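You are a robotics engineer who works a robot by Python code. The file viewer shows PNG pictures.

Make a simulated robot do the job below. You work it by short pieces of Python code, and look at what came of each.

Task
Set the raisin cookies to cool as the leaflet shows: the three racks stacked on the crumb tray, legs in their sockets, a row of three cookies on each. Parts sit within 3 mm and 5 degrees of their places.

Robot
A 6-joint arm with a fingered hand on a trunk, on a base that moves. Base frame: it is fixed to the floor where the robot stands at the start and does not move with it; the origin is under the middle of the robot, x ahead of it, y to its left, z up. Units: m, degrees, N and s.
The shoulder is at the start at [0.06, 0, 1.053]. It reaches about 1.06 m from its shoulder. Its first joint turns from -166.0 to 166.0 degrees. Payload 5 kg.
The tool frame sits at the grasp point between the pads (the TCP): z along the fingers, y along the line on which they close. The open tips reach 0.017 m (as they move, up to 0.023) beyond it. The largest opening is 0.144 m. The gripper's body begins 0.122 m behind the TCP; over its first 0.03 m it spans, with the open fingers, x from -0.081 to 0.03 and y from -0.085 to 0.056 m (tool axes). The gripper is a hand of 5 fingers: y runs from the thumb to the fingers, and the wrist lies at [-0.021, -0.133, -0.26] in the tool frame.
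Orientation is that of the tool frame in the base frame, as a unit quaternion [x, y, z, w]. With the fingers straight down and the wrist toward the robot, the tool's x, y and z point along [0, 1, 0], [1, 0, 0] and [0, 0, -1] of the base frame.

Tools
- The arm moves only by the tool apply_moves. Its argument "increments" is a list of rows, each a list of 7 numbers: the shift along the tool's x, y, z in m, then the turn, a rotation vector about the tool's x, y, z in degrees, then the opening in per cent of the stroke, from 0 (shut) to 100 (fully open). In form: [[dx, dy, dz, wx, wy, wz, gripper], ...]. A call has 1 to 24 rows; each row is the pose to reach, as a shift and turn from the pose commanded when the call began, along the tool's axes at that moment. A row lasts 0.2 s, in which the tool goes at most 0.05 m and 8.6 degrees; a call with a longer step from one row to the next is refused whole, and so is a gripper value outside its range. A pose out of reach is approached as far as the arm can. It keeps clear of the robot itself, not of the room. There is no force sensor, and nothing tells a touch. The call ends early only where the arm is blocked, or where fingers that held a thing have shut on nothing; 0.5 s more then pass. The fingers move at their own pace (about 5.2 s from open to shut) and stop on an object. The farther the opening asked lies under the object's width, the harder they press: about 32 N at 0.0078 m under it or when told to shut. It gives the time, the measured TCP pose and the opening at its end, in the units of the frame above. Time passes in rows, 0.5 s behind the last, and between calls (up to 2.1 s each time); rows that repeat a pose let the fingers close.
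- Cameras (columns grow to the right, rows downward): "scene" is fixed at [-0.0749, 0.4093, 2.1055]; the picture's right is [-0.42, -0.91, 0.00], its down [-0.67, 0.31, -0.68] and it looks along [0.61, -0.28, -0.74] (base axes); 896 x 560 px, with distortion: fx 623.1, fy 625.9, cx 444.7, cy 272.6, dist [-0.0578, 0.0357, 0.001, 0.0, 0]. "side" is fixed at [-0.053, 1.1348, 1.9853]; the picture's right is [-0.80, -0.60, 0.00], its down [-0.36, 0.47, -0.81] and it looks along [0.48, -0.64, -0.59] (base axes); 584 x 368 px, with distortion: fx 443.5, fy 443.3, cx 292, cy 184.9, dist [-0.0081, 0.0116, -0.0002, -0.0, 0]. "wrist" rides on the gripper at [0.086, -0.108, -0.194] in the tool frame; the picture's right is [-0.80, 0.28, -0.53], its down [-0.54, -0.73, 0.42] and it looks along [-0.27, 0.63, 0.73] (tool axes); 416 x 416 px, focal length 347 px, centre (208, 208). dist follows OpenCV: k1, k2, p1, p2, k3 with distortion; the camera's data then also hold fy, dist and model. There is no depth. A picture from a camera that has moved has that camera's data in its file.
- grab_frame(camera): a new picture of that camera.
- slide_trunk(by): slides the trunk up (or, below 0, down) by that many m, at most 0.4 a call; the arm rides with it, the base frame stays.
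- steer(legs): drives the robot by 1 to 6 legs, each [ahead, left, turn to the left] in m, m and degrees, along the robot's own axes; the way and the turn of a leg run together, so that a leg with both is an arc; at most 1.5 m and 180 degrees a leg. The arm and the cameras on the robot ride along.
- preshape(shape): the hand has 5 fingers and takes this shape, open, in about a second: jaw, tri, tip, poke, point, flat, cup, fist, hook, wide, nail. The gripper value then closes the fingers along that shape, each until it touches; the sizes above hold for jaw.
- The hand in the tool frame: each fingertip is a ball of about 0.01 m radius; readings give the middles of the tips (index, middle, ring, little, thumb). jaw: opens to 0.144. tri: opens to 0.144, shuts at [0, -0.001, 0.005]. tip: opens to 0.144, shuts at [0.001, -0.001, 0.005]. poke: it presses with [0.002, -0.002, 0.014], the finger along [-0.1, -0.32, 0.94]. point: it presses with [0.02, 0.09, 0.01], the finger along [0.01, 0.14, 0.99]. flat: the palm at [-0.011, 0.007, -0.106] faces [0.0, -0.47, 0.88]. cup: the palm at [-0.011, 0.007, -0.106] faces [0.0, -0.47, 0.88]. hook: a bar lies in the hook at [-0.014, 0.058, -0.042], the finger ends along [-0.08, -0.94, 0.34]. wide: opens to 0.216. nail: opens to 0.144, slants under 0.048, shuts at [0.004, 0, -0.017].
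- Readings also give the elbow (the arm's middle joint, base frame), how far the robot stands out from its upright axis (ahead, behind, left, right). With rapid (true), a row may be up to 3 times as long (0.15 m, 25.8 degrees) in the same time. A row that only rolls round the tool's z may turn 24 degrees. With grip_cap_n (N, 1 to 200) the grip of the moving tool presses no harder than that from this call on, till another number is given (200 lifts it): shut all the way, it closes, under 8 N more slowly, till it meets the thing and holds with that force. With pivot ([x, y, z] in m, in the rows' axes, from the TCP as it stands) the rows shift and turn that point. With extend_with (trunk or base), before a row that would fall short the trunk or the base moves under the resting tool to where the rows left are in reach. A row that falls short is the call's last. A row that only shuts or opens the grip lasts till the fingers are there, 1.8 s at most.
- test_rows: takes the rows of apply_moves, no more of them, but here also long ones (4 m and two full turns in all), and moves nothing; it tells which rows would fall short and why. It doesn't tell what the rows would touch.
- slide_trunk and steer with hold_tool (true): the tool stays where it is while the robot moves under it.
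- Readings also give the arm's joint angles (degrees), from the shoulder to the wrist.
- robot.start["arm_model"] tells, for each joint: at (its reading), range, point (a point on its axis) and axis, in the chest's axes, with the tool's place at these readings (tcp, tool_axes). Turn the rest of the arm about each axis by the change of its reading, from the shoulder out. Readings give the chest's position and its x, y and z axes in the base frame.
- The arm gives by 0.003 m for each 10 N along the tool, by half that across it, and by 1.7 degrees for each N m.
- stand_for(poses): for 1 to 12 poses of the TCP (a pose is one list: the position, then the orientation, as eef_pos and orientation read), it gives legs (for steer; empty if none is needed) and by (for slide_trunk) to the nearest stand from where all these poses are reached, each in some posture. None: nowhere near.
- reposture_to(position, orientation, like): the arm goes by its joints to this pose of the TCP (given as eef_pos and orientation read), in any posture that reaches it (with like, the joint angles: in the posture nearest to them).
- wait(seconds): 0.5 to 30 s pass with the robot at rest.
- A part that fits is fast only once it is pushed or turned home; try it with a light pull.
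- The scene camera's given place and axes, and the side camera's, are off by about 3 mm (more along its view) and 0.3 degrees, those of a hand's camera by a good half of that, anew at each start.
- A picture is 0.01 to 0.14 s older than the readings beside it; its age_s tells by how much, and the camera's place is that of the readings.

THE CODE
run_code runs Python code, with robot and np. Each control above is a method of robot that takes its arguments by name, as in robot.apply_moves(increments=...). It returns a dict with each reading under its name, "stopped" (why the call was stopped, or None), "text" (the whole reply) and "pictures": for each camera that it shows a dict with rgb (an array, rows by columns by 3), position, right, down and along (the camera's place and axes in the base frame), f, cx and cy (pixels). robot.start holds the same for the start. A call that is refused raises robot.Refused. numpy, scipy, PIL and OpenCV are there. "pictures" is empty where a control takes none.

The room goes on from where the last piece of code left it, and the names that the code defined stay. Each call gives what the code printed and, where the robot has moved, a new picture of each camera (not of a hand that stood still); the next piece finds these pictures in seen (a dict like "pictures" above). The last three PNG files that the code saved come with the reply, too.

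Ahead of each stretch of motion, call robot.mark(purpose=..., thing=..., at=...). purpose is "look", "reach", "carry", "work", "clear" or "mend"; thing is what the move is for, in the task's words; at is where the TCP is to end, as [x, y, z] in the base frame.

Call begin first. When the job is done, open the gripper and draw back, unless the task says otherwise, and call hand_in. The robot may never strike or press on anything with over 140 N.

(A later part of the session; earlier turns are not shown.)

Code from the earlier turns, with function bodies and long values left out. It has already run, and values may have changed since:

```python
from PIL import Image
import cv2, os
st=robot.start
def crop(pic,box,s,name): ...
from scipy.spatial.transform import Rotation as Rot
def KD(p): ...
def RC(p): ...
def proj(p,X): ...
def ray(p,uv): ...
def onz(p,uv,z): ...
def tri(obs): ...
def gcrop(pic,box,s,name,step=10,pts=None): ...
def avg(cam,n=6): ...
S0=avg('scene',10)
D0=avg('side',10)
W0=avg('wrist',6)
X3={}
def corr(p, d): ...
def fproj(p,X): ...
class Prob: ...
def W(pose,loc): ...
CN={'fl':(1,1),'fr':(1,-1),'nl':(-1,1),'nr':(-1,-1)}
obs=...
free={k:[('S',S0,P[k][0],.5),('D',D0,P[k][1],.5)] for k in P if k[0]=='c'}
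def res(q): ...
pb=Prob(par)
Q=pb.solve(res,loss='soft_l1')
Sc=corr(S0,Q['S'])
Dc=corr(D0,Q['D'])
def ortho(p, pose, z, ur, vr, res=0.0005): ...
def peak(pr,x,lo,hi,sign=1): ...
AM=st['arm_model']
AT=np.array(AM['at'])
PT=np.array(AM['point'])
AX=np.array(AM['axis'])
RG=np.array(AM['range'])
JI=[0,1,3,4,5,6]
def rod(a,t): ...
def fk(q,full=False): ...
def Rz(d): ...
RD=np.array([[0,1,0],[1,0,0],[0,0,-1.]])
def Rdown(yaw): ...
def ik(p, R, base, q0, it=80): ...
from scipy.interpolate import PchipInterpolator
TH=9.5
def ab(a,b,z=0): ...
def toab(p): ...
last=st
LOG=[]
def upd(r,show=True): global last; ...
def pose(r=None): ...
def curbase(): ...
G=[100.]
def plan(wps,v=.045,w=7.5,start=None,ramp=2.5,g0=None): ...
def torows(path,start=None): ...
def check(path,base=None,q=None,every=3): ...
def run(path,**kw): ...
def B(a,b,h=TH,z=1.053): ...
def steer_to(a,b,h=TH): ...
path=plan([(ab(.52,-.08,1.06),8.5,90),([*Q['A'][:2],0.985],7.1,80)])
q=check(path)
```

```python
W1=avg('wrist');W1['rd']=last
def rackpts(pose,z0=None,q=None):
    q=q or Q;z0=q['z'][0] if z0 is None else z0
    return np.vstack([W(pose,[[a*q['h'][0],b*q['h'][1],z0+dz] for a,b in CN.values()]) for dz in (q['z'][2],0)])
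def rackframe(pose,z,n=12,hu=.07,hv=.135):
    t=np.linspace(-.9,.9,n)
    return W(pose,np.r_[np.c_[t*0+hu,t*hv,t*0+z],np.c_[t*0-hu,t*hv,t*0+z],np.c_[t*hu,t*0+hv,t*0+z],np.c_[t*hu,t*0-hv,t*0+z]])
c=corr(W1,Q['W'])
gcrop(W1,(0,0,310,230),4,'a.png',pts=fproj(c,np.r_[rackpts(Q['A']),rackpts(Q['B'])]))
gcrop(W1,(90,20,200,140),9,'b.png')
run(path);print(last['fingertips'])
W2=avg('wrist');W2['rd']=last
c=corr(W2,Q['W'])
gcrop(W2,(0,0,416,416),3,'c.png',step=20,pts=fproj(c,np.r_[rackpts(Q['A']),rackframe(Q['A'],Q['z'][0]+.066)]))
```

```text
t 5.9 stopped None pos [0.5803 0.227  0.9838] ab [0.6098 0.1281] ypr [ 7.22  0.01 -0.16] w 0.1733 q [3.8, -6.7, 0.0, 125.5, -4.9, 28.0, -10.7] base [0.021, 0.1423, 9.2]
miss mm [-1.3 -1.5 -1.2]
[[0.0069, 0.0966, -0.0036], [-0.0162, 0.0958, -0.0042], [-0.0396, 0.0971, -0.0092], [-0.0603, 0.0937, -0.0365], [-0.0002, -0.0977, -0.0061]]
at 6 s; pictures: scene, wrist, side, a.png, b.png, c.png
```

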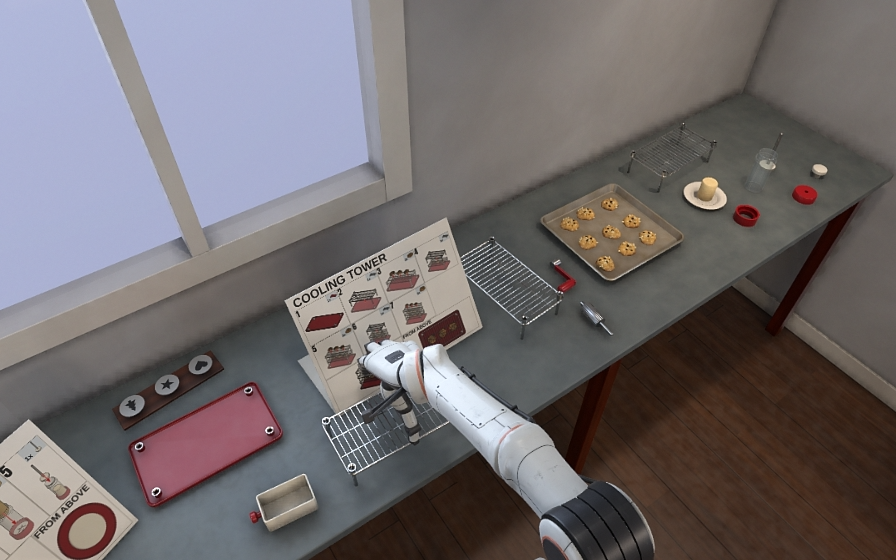

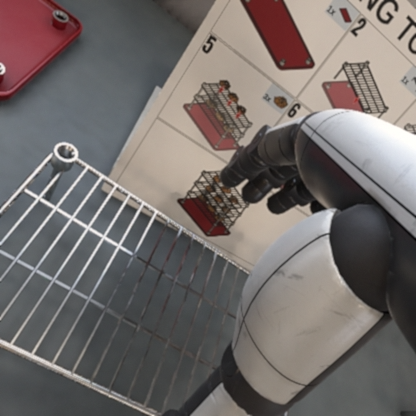

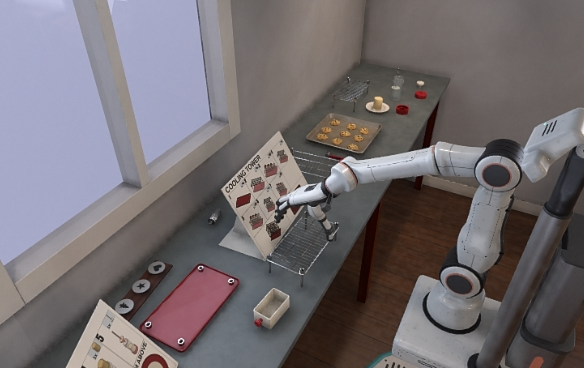

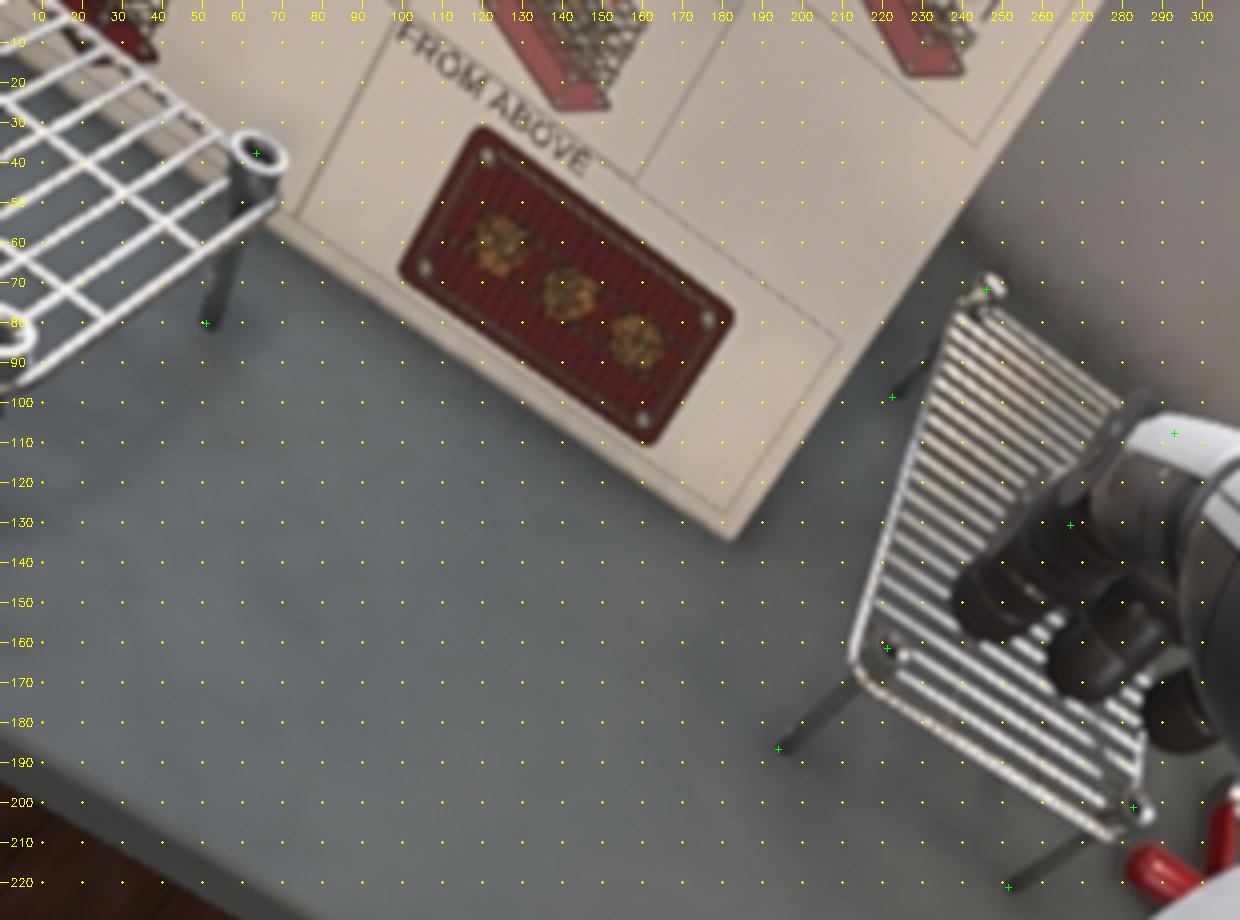

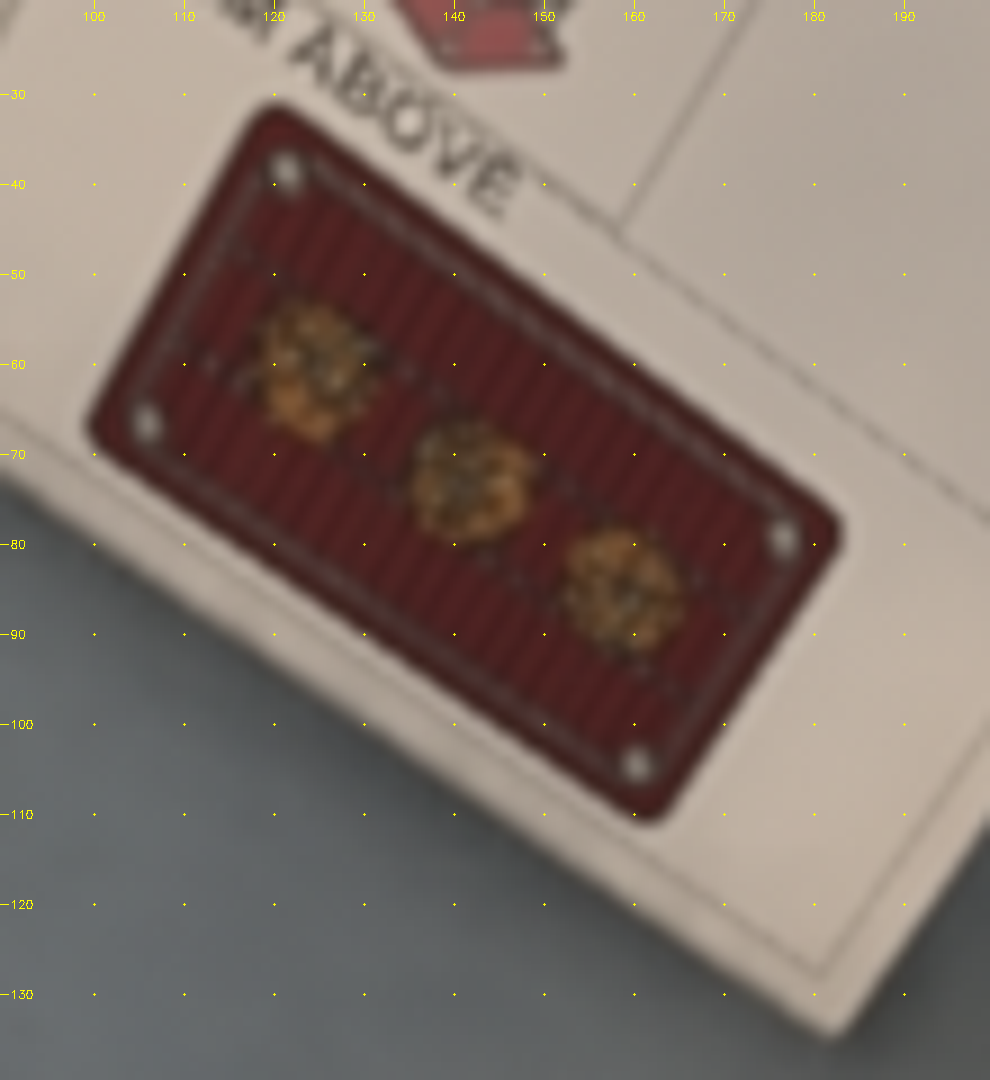

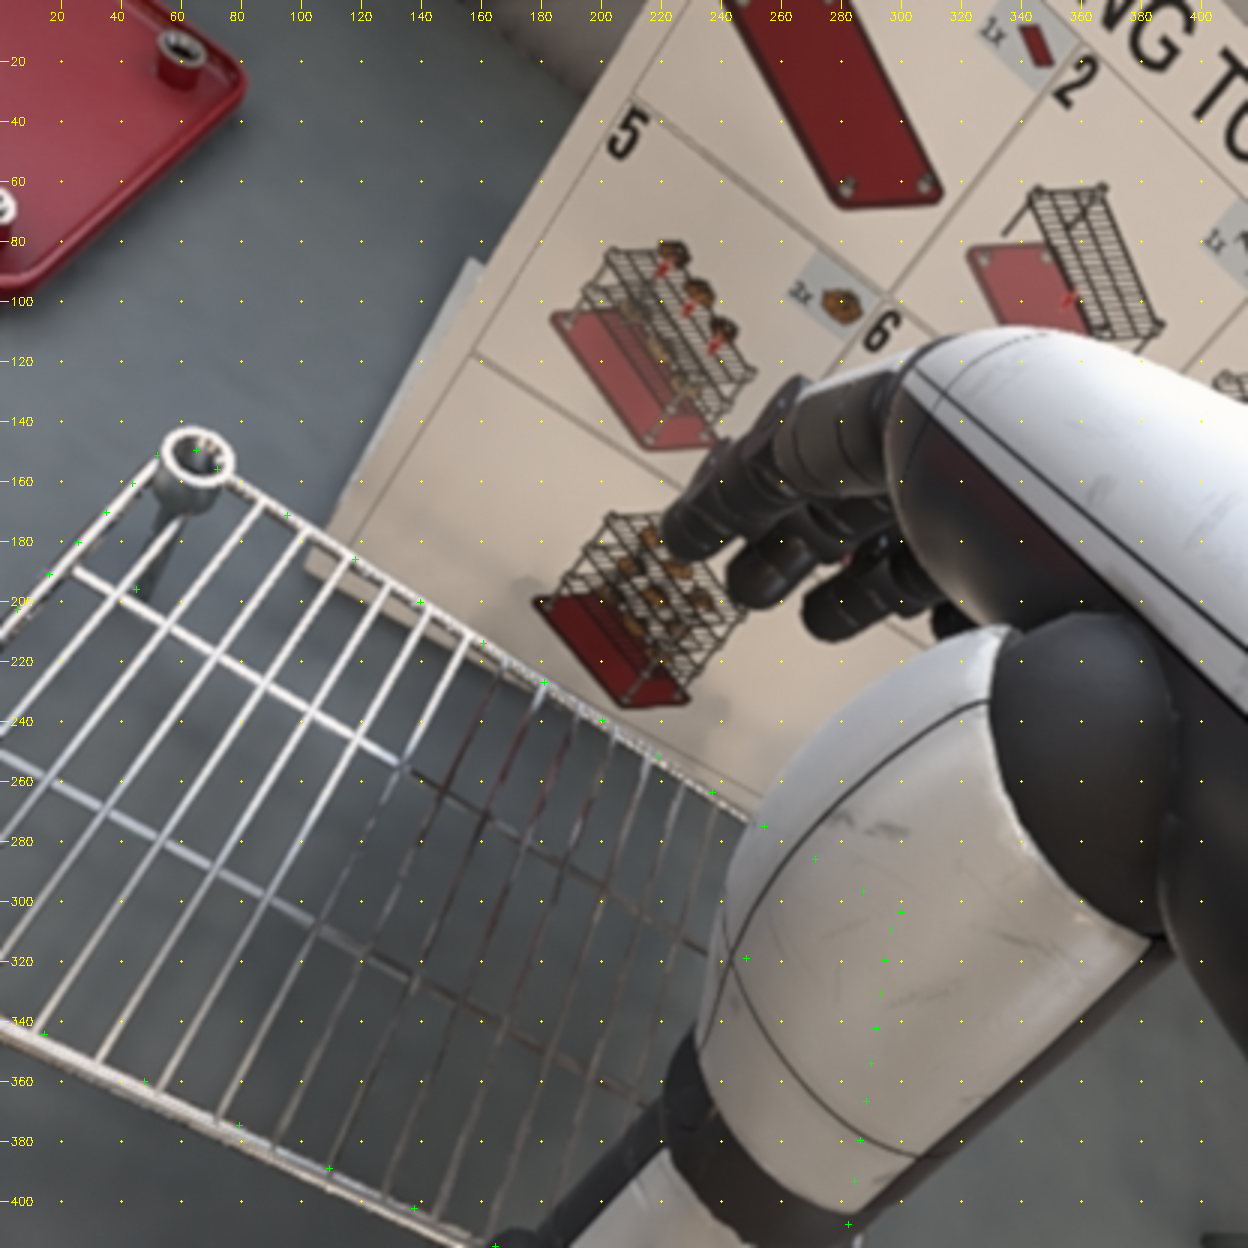

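```python
for pic,rd in ((W0,st),(W1,W1['rd']),(W2,W2['rd'])):
    p,R=pose(rd);print(R.T@(pic['position']-p),R.T@pic['along'],R.T@pic['right'])
def tiles(L,name,s=12,r=16,cols=3,step=5):
    ims=[]
    for pic,(u,v),pts in L:
        u=int(round(u));v=int(round(v));ims.append(gcrop(pic,(u-r,v-r,u+r,v+r),s,None,step,pts))
    while len(ims)%cols: ims.append(ims[0]*0)
    Image.fromarray(np.vstack([np.hstack(ims[i:i+cols]) for i in range(0,len(ims),cols)])).save(name)
tiles([(W2,(64,157),None),(W2,(60,18),None),(W1,(64,40),None),(W2,(50,190),None),(W1,(52,78),None),(W1,(222,163),None),(W1,(282,202),None),(W1,(246,73),None),(W1,(188,180),None)],'a.png')
gcrop(W2,(0,150,170,330),7,'b.png')
def blob(pic,uv,r,fn):
    im=pic['flt'];uv=np.array(uv,float)
    for it in range(5):
        yy,xx=np.mgrid[:im.shape[0],:im.shape[1]];m=(xx-uv[0])**2+(yy-uv[1])**2<r*r
        w=fn(im[m]);uv=np.array([(w*xx[m]).sum(),(w*yy[m]).sum()])/w.sum()
    return uv
sk=[blob(W1,u,3,lambda c:np.clip(c[:,1]-65,0,None)) for u in [(121.4,38.5),(176.6,79.2),(160.2,104.4),(105.8,66.5)]]
print(sk)
H=cv2.getPerspectiveTransform(np.float32(sk),np.float32([(-126,-61),(126,-61),(126,61),(-126,61)])*4+np.float32([640,360]))
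im=cv2.warpPerspective(np.clip(W1['flt']*1.8,0,255).astype(np.uint8),H,(1280,720),flags=cv2.INTER_CUBIC)
for x in (-78,0,78): cv2.circle(im,(640+4*x,360),104,(0,255,0),1)
Image.fromarray(im).save('c.png')
```

```text
[ 0.0855 -0.1084 -0.1934] [-0.2661  0.6282  0.7312] [-0.7979  0.2823 -0.5328]
[ 0.0862 -0.1079 -0.1937] [-0.2673  0.6285  0.7305] [-0.7965  0.2825 -0.5345]
[ 0.087  -0.1068 -0.1943] [-0.2664  0.6265  0.7325] [-0.7951  0.2869 -0.5344]
[array([121.4096,  38.5459]), array([176.6695,  79.337 ]), array([160.2991, 104.5746]), array([105.8868,  66.5906])]
at 6 s; pictures: a.png, b.png, c.png
```

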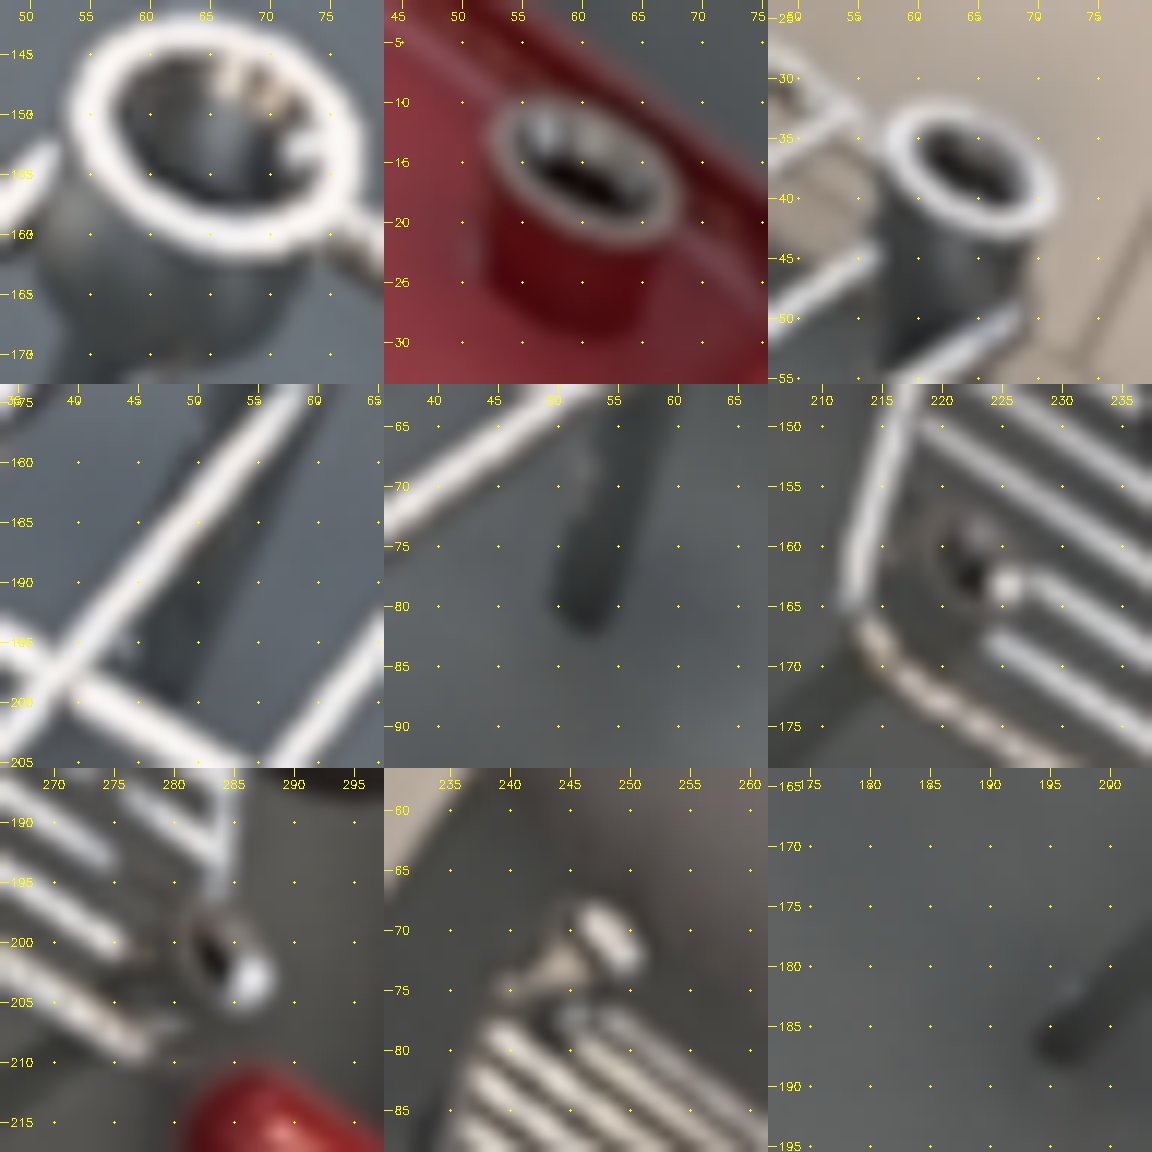

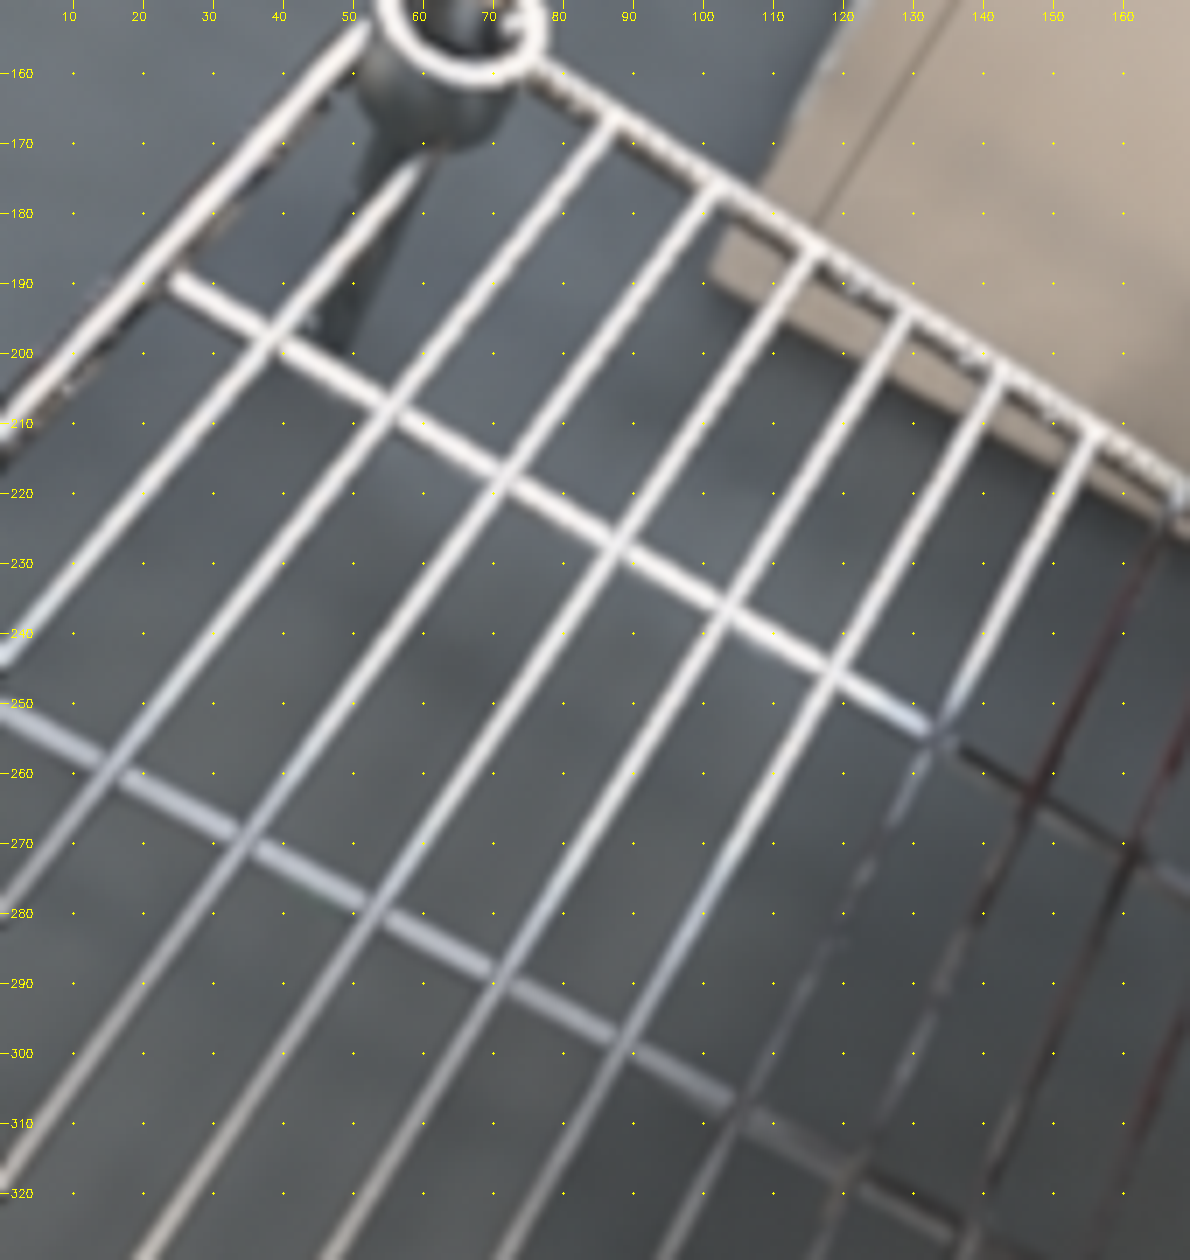

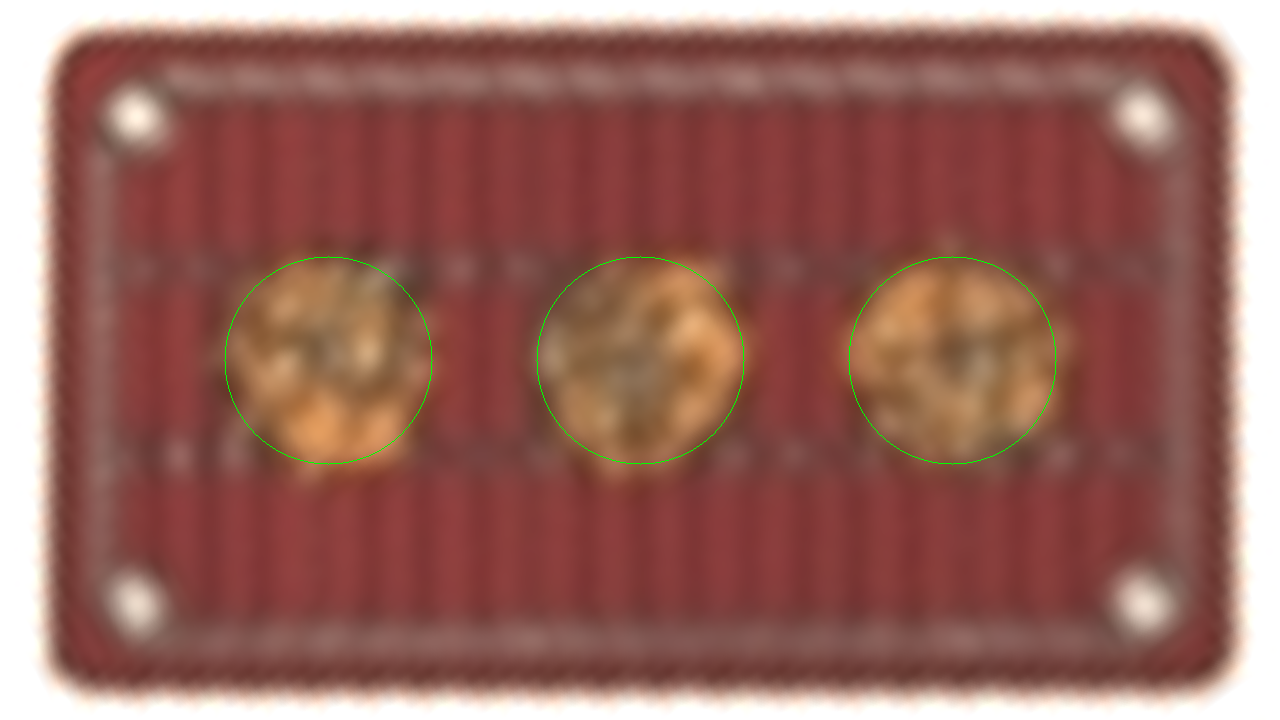

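```python
from scipy.ndimage import map_coordinates as mapc
obs+=[('W',W2,'A','fl','rs',(65.6,151.7),.2),('W',W2,'T','fr','ts',(60.2,15.6),.25),('W',W1,'A','fr','rs',(64.4,37.5),.2),('W',W1,'A','fr','leg',(52.2,80.3),.5),
('W',W1,'B','nr','rs',(222.3,161.3),.5),('W',W1,'B','fr','rs',(283.8,201),.5),('W',W1,'B','nl','rs',(246.7,71.5),.6),('W',W1,'B','nr','leg',(195.6,186.4),.6)]
# wire samples: rows of (cu_ul, cu_abs, cv_pitch, direction 0:along u,1:along v)
WS=np.array([(0,u,k,0) for k in range(-9,10) for u in (-.056,-.046,-.036,-.012,0,.012,.036,.046,.056) if not(abs(k)>=8 and abs(u)>.04)]+[(s,0,k+.5,1) for s in(-1,1) for k in range(-9,9)],float)
def wloc(ws,g): return np.c_[ws[:,0]*g[0]+ws[:,1],ws[:,2]*g[1],np.full(len(ws),g[2])]
def W6(pose,loc):
    # pose: x,y,yaw,z,tilt about u,tilt about v
    R=Rot.from_euler('ZXY',[pose[2],pose[4],pose[5]]).as_matrix();return np.atleast_2d(loc)@R.T+[pose[0],pose[1],pose[3]]
def ridges(c,pose6,g,rng=.004,thr=35,ws=WS,mask=None):
    im=c['flt'].min(2);L=wloc(ws,g);T=np.eye(3)[ws[:,3].astype(int)];N=np.eye(3)[1-ws[:,3].astype(int)]
    p=fproj(c,W6(pose6,L));t=fproj(c,W6(pose6,L+.003*T))-p;nn=fproj(c,W6(pose6,L+rng*N))-p
    out=[]
    for i in range(len(p)):
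        if not(6<p[i,0]<im.shape[1]-6 and 6<p[i,1]<im.shape[0]-6):continue
        if mask is not None and mask(p[i]):continue
        n=np.array([-t[i,1],t[i,0]]);n/=np.linalg.norm(n);r=max(abs(nn[i]@n),2.2);s=np.linspace(-r,r,41)
        pts=p[i]+s[:,None,None]*n+np.linspace(-1,1,5)[None,:,None]*t[i]
        pr=mapc(im,[pts[...,1],pts[...,0]],order=1).mean(1);j=pr.argmax();lo=max(pr[:j+1].min(),pr[j:].min())
        if pr[j]-lo<thr:continue
        w=np.clip(pr-(lo+.35*(pr[j]-lo)),0,None);a=j;b=j
        while a>0 and w[a-1]>0:a-=1
        while b<40 and w[b+1]>0:b+=1
        out.append((i,p[i]+n*(w[a:b+1]@s[a:b+1])/w[a:b+1].sum(),n))
    if not out: return ws[:0],np.zeros((0,2)),np.zeros((0,2))
    return ws[[o[0] for o in out]],np.array([o[1] for o in out]),np.array([o[2] for o in out])
Q['g']=np.array([.0233,.0136,.067])
ZOFF={'A':0,'B':0,'C':0}
def p6(q,o): return np.r_[q[o][:3],q['z'][0] if len(q[o])==3 else q[o][3],0,0]
WP={'w0':W0,'w1':W1,'w2':W2}
for k,p in WP.items(): p['key']=k;Q[k]=np.zeros(6)
def cam_of(q,cam,pic):
    d=q[cam]+(q[pic['key']] if pic.get('key') in q else 0);return corr(pic,d)
wobs=[]
def res(q):
    r=[q['S'][:3]/[.003,.003,.005],q['S'][3:]/np.radians(.3),q['D'][:3]/[.003,.003,.005],q['D'][3:]/np.radians(.3),q['W'][:3]/.0015,q['W'][3:]/np.radians(.17)]
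    for k in WP: r+=[q[k][:3]/.0004,q[k][3:]/np.radians(.05)]
    cc={}
    def C(cam,pic):
        if id(pic) not in cc: cc[id(pic)]=cam_of(q,cam,pic)
        return cc[id(pic)]
    for cam,pic,o,c,l,uv,sg in obs:
        z=p6(q,o)[3]+{'ts':q['z'][1],'rs':q['z'][2],'leg':0.001}[l]
        r.append((fproj(C(cam,pic),W(q[o],[CN[c][0]*q['h'][0],CN[c][1]*q['h'][1],z]))[0]-uv)/sg)
    for k,L in free.items():
        for cam,pic,uv,sg in L: r.append((fproj(C(cam,pic),q[k])[0]-uv)/sg)
    for cam,pic,o,(ws,uv,n),sg in wobs:
        r.append(((fproj(C(cam,pic),W6(p6(q,o),wloc(ws,q['g'])))-uv)*n).sum(1)/sg)
    return np.concatenate(r)
def BA(show=True):
    global Q,Sc,Dc,pb
    pb=Prob(Q);Q=pb.solve(res,loss='soft_l1',max_nfev=12)
    if show:
        for k in Q:
            if k not in free: print(k,Q[k],pb.sd[k])
    print('rms',np.sqrt(np.mean(pb.r.fun**2)));Sc=corr(S0,Q['S']);Dc=corr(D0,Q['D'])
BA(False)
for it in range(2):
    wobs=[(cam,pic,'A',ridges(cam_of(Q,cam,pic),p6(Q,'A'),Q['g']),sg) for cam,pic,sg in (('S',S0,.3),('W',W1,.4),('W',W2,.4))]
    print([len(w[3][0]) for w in wobs]);BA(it==1)
```

```text
code6:26: RuntimeWarning: invalid value encountered in sqrt
  s.sd=s.un(np.sqrt(np.diag(np.linalg.pinv(r.jac.T@r.jac))));return s.par
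rms 0.5363357817711549
[158, 27, 63]
rms 0.4382172806089192
[158, 25, 62]
S [ 0.0007  0.0008 -0.0032 -0.0043  0.0009 -0.0001] [0.002  0.0023 0.0022 0.0018 0.0015 0.0014]
D [ 0.0015 -0.0035  0.0014  0.0016  0.0021  0.0019] [0.0028 0.0031 0.003  0.0017 0.0018 0.0021]
W [-0.0008 -0.0006  0.0004 -0.0013 -0.0009 -0.0008] [0.0016 0.0015 0.0015 0.0018 0.0017 0.0014]
T [0.7302 0.6114 0.1634] [0.002  0.0018 0.0021]
A [0.579  0.2275 0.1251] [0.0017 0.0017 0.0016]
B [ 0.8241 -0.1819 -1.3211] [0.0021 0.002  0.0034]
C [ 1.0867 -0.9297  0.2212] [0.0033 0.0036 0.0044]
h [0.061  0.1259] [0.0002 0.0002]
z [0.8636 0.0187 0.08  ] [0.0019 0.001  0.0007]
g [0.0232 0.0135 0.0667] [0.0001 0.     0.0007]
w0 [ 0.0001 -0.0001 -0.0001 -0.0005 -0.0002 -0.0002] [0.0004 0.0004 0.0004 0.0009 0.0008 0.0009]
w1 [-0.0002  0.0002 -0.      0.0006  0.0002  0.0001] [0.0004 0.0004 0.0004 0.0009 0.0008 0.0008]
w2 [ 0.     -0.0001  0.0001 -0.0002 -0.0002 -0.    ] [0.0004 0.0004 0.0004 0.0008 0.0009 0.0008]
rms 0.421940039819963
at 6 s; pictures: none, as the robot has not moved
```

```python
PAIRS=[]
def addpair(r,pic):
    p=np.array(r['eef_pos']);R=Rot.from_quat(r['orientation']).as_matrix();Rc,C=RC(pic)
    PAIRS.append((Rc@(p-C),Rc@R));r['cam']=(Rc,C)
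for pic,rd in ((W0,st),(W1,W1['rd']),(W2,W2['rd'])): addpair(rd,pic)
def pose(r=None):
    r=r or last;Rc,C=r['cam']
    t=np.mean([a for a,b in PAIRS],0);M=Rot.from_matrix([b for a,b in PAIRS]).mean().as_matrix()
    return C+Rc.T@t,Rc.T@M
def ypr(R): return Rot.from_matrix(R@RD.T).as_euler('ZYX',degrees=True)
def upd(r,show=True):
    global last
    addpair(r,robot.grab_frame(camera='wrist')['pictures']['wrist'])
    last=r;LOG.append({k:v for k,v in r.items() if k!='pictures'})
    if show:
        p,R=pose();print('t',r['t'],'stop',r['stopped'],'pos',p,'read-pos',((r['eef_pos']-p)*1e3).round(1),'ypr',ypr(R).round(2),'w',r['grip_width'],'q',np.round(r['joint angles']),'base',r['robot x, y, heading'])
    return r
g=W(Q['A'],[0,.003,.9236])[0];yA=np.degrees(Q['A'][2])
robot.mark(purpose='reach',thing='first rack',at=g.tolist())
path=plan([(g,yA,74)],v=.022);path+= [(*path[-1][:2],74.),(*path[-1][:2],60.),(*path[-1][:2],60.)]
run(path,grip_cap_n=20);print(last['text'])
```

```text
t 8.2 stop None pos [0.5783 0.2321 0.9254] read-pos [ 0.   0.2 -0.4] ypr [ 6.84 -0.02  0.23] w 0.1553 q [  3.  -2.   0. 130.  -2.  17.  -7.] base [0.021, 0.1423, 9.2]
miss mm [-0.3  1.7  1.8]
t: 8.2
eef_pos: [0.5783, 0.2323, 0.925]
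orientation: [0.664, 0.748, 0.002, -0.001]
grip_width: 0.1553
shape: wide
fingertips: [[0.01, 0.0844, 0.0021], [-0.015, 0.0833, 0.0032], [-0.0394, 0.0846, -0.0012], [-0.0604, 0.0781, -0.0251], [0.0004, -0.0777, 0.0024]]
joint angles: [3.3, -2.1, 0.0, 130.1, -1.8, 17.1, -7.3]
elbow: [0.1023, 0.1565, 1.4084]
joints allow a turn about the tool's z of: [0.0, 0.0]
trunk travel left (down, up): [-0.462, 0.128]
robot x, y, heading: [0.021, 0.1423, 9.2]
stands out: [0.678, 0.319, 0.319, 0.319]
chest position: [0.0183, 0.1448, 1.0526]
chest axes: [[0.9867, 0.1628, -0.0006], [-0.1628, 0.9867, -0.0003], [0.0005, 0.0004, 1.0]]
at 8 s; pictures: scene, wrist, side
```

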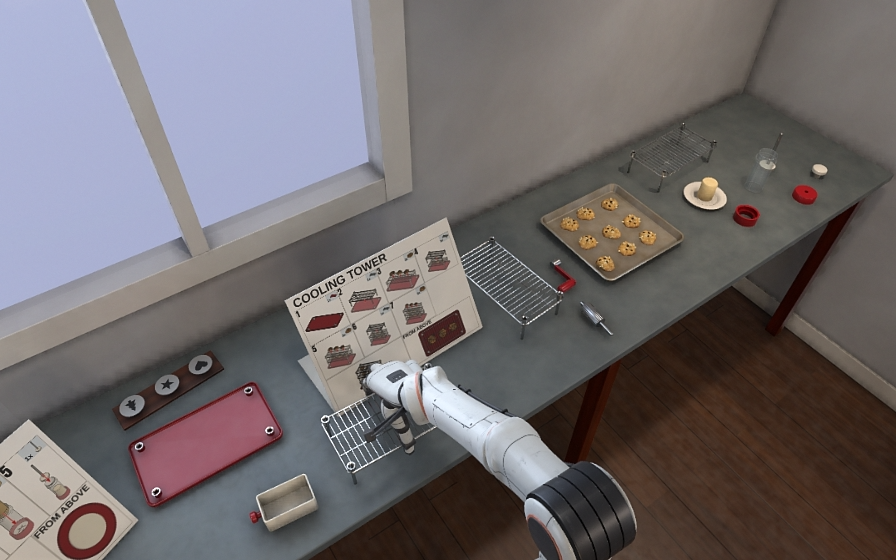

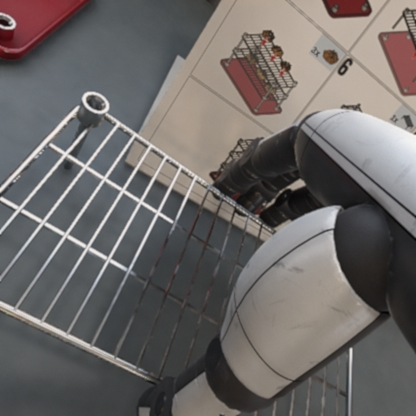

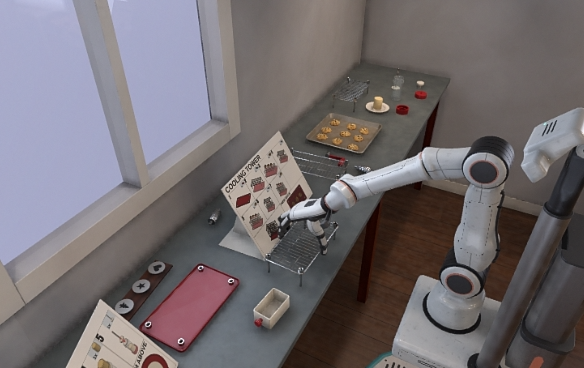

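```python
W3=avg('wrist');W3['rd']=last
CMD=[np.array(g)+[.0004,.001,.001],Rdown(yA-.1)]
def run(path,**kw):
    for i in range(0,len(path),24):
        ch=path[i:i+24];r=robot.apply_moves(increments=torows(ch,tuple(CMD)),**kw);upd(r);G[0]=ch[-1][2];CMD[:]=ch[-1][:2]
        if r['stopped']: print(r['text']);CMD[:]=pose();break
    print('miss mm',((pose()[0]-path[-1][0])*1000).round(1),'deg',Rot.from_matrix(pose()[1]@path[-1][1].T).as_rotvec(degrees=True).round(2))
    return r
def mk(wps,**kw): return plan(wps,start=tuple(CMD),**kw)
robot.mark(purpose='carry',thing='first rack',at=[float(Q['T'][0]),float(Q['T'][1]),.93])
run(mk([(CMD[0]+[0,0,.025],None,None),(CMD[0]+ab(0,.015,.08),None,None)],v=.03));print(last['fingertips'])
```

```text
t 9.6 stop stopped in row 5: the held thing left the tool; the commanded pose is now the measured one pos [0.5758 0.2461 1.0047] read-pos [0.1 0.9 1. ] ypr [ 6.87 -0.18  0.17] w 0.1268 q [  1.  -9.   0. 124. -10.  31.  -5.] base [0.021, 0.1423, 9.2]
t: 9.6
eef_pos: [0.5759, 0.247, 1.0057]
orientation: [0.664, 0.748, 0.002, 0.0]
grip_width: 0.1268
shape: wide
fingertips: [[0.009, 0.0726, 0.0058], [-0.0157, 0.0773, 0.0049], [-0.0385, 0.0767, 0.0001], [-0.0603, 0.0751, -0.024], [0.0006, -0.0722, 0.0043]]
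joint angles: [1.0, -8.7, 0.0, 124.4, -9.8, 31.3, -5.0]
elbow: [0.0634, 0.1524, 1.4084]
joints allow a turn about the tool's z of: [0.0, 0.0]
trunk travel left (down, up): [-0.462, 0.128]
robot x, y, heading: [0.021, 0.1423, 9.2]
stands out: [0.674, 0.319, 0.319, 0.319]
chest position: [0.0182, 0.1449, 1.0525]
chest axes: [[0.9867, 0.1628, -0.0006], [-0.1628, 0.9867, -0.0004], [0.0005, 0.0005, 1.0]]
stopped in row 5: the held thing left the tool; the commanded pose is now the measured one
miss mm [-0.7 -0.1  0.1] deg [ 0.19 -0.15 -0.19]
[[0.009, 0.0726, 0.0058], [-0.0157, 0.0773, 0.0049], [-0.0385, 0.0767, 0.0001], [-0.0603, 0.0751, -0.024], [0.0006, -0.0722, 0.0043]]
at 10 s; pictures: scene, wrist, side
```

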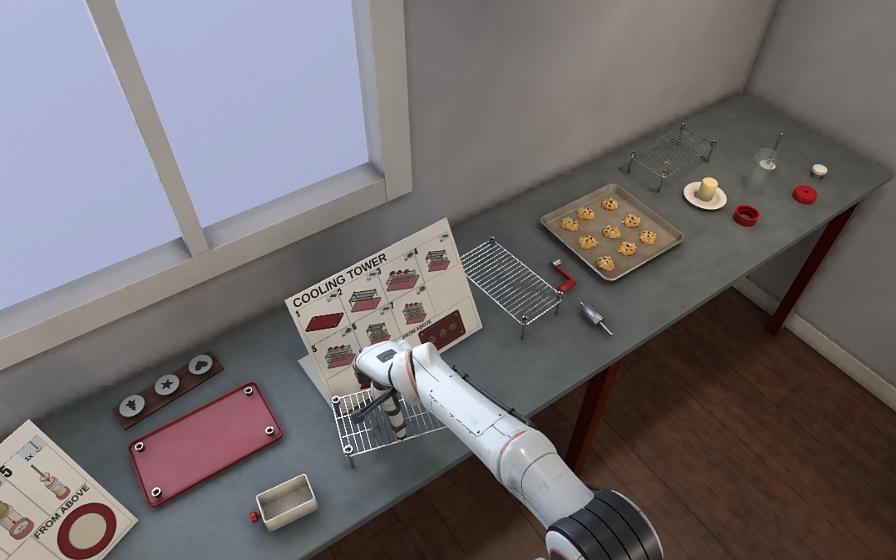

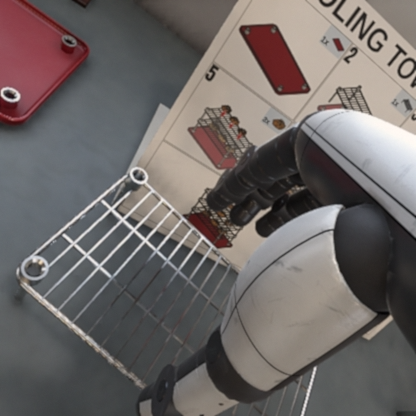

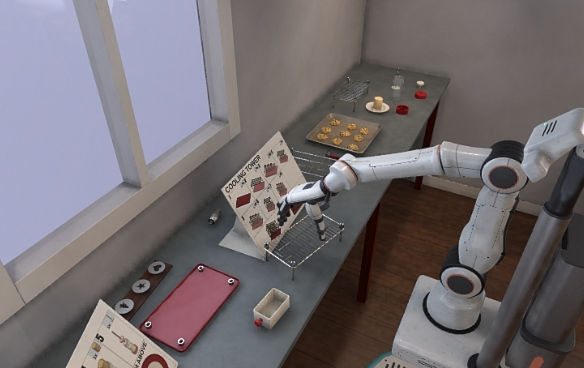

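```python
W4=avg('wrist');W4['rd']=last;S4=avg('scene');D4=avg('side')
def tipcirc(pic,rd,c):
    p,R=pose(rd);out=[]
    for t in rd['fingertips']:
        X=p+R@np.array(t);d=X-c['position'];d/=np.linalg.norm(d);e1=np.cross(d,[0,0,1.]);e1/=np.linalg.norm(e1);e2=np.cross(d,e1)
        a=np.linspace(0,2*np.pi,13)[:-1];out.append(np.r_[[X],X+.01*(np.cos(a)[:,None]*e1+np.sin(a)[:,None]*e2)])
    return fproj(c,np.vstack(out))
gcrop(W3,(110,110,330,416),4,'a.png',step=20,pts=tipcirc(W3,W3['rd'],corr(W3,Q['W'])))
gcrop(S4,(270,280,500,490),5,'b.png')
Image.fromarray(np.hstack([gcrop(D4,(240,170,360,295),6,None,pts=tipcirc(D4,last,Dc)),cv2.resize(np.clip(np.abs(S4['flt']-S0['flt'])[200:500,260:520]*4,0,255).astype(np.uint8),(650,750))])).save('c.png')
```

```text
at 10 s; pictures: a.png, b.png, c.png
```

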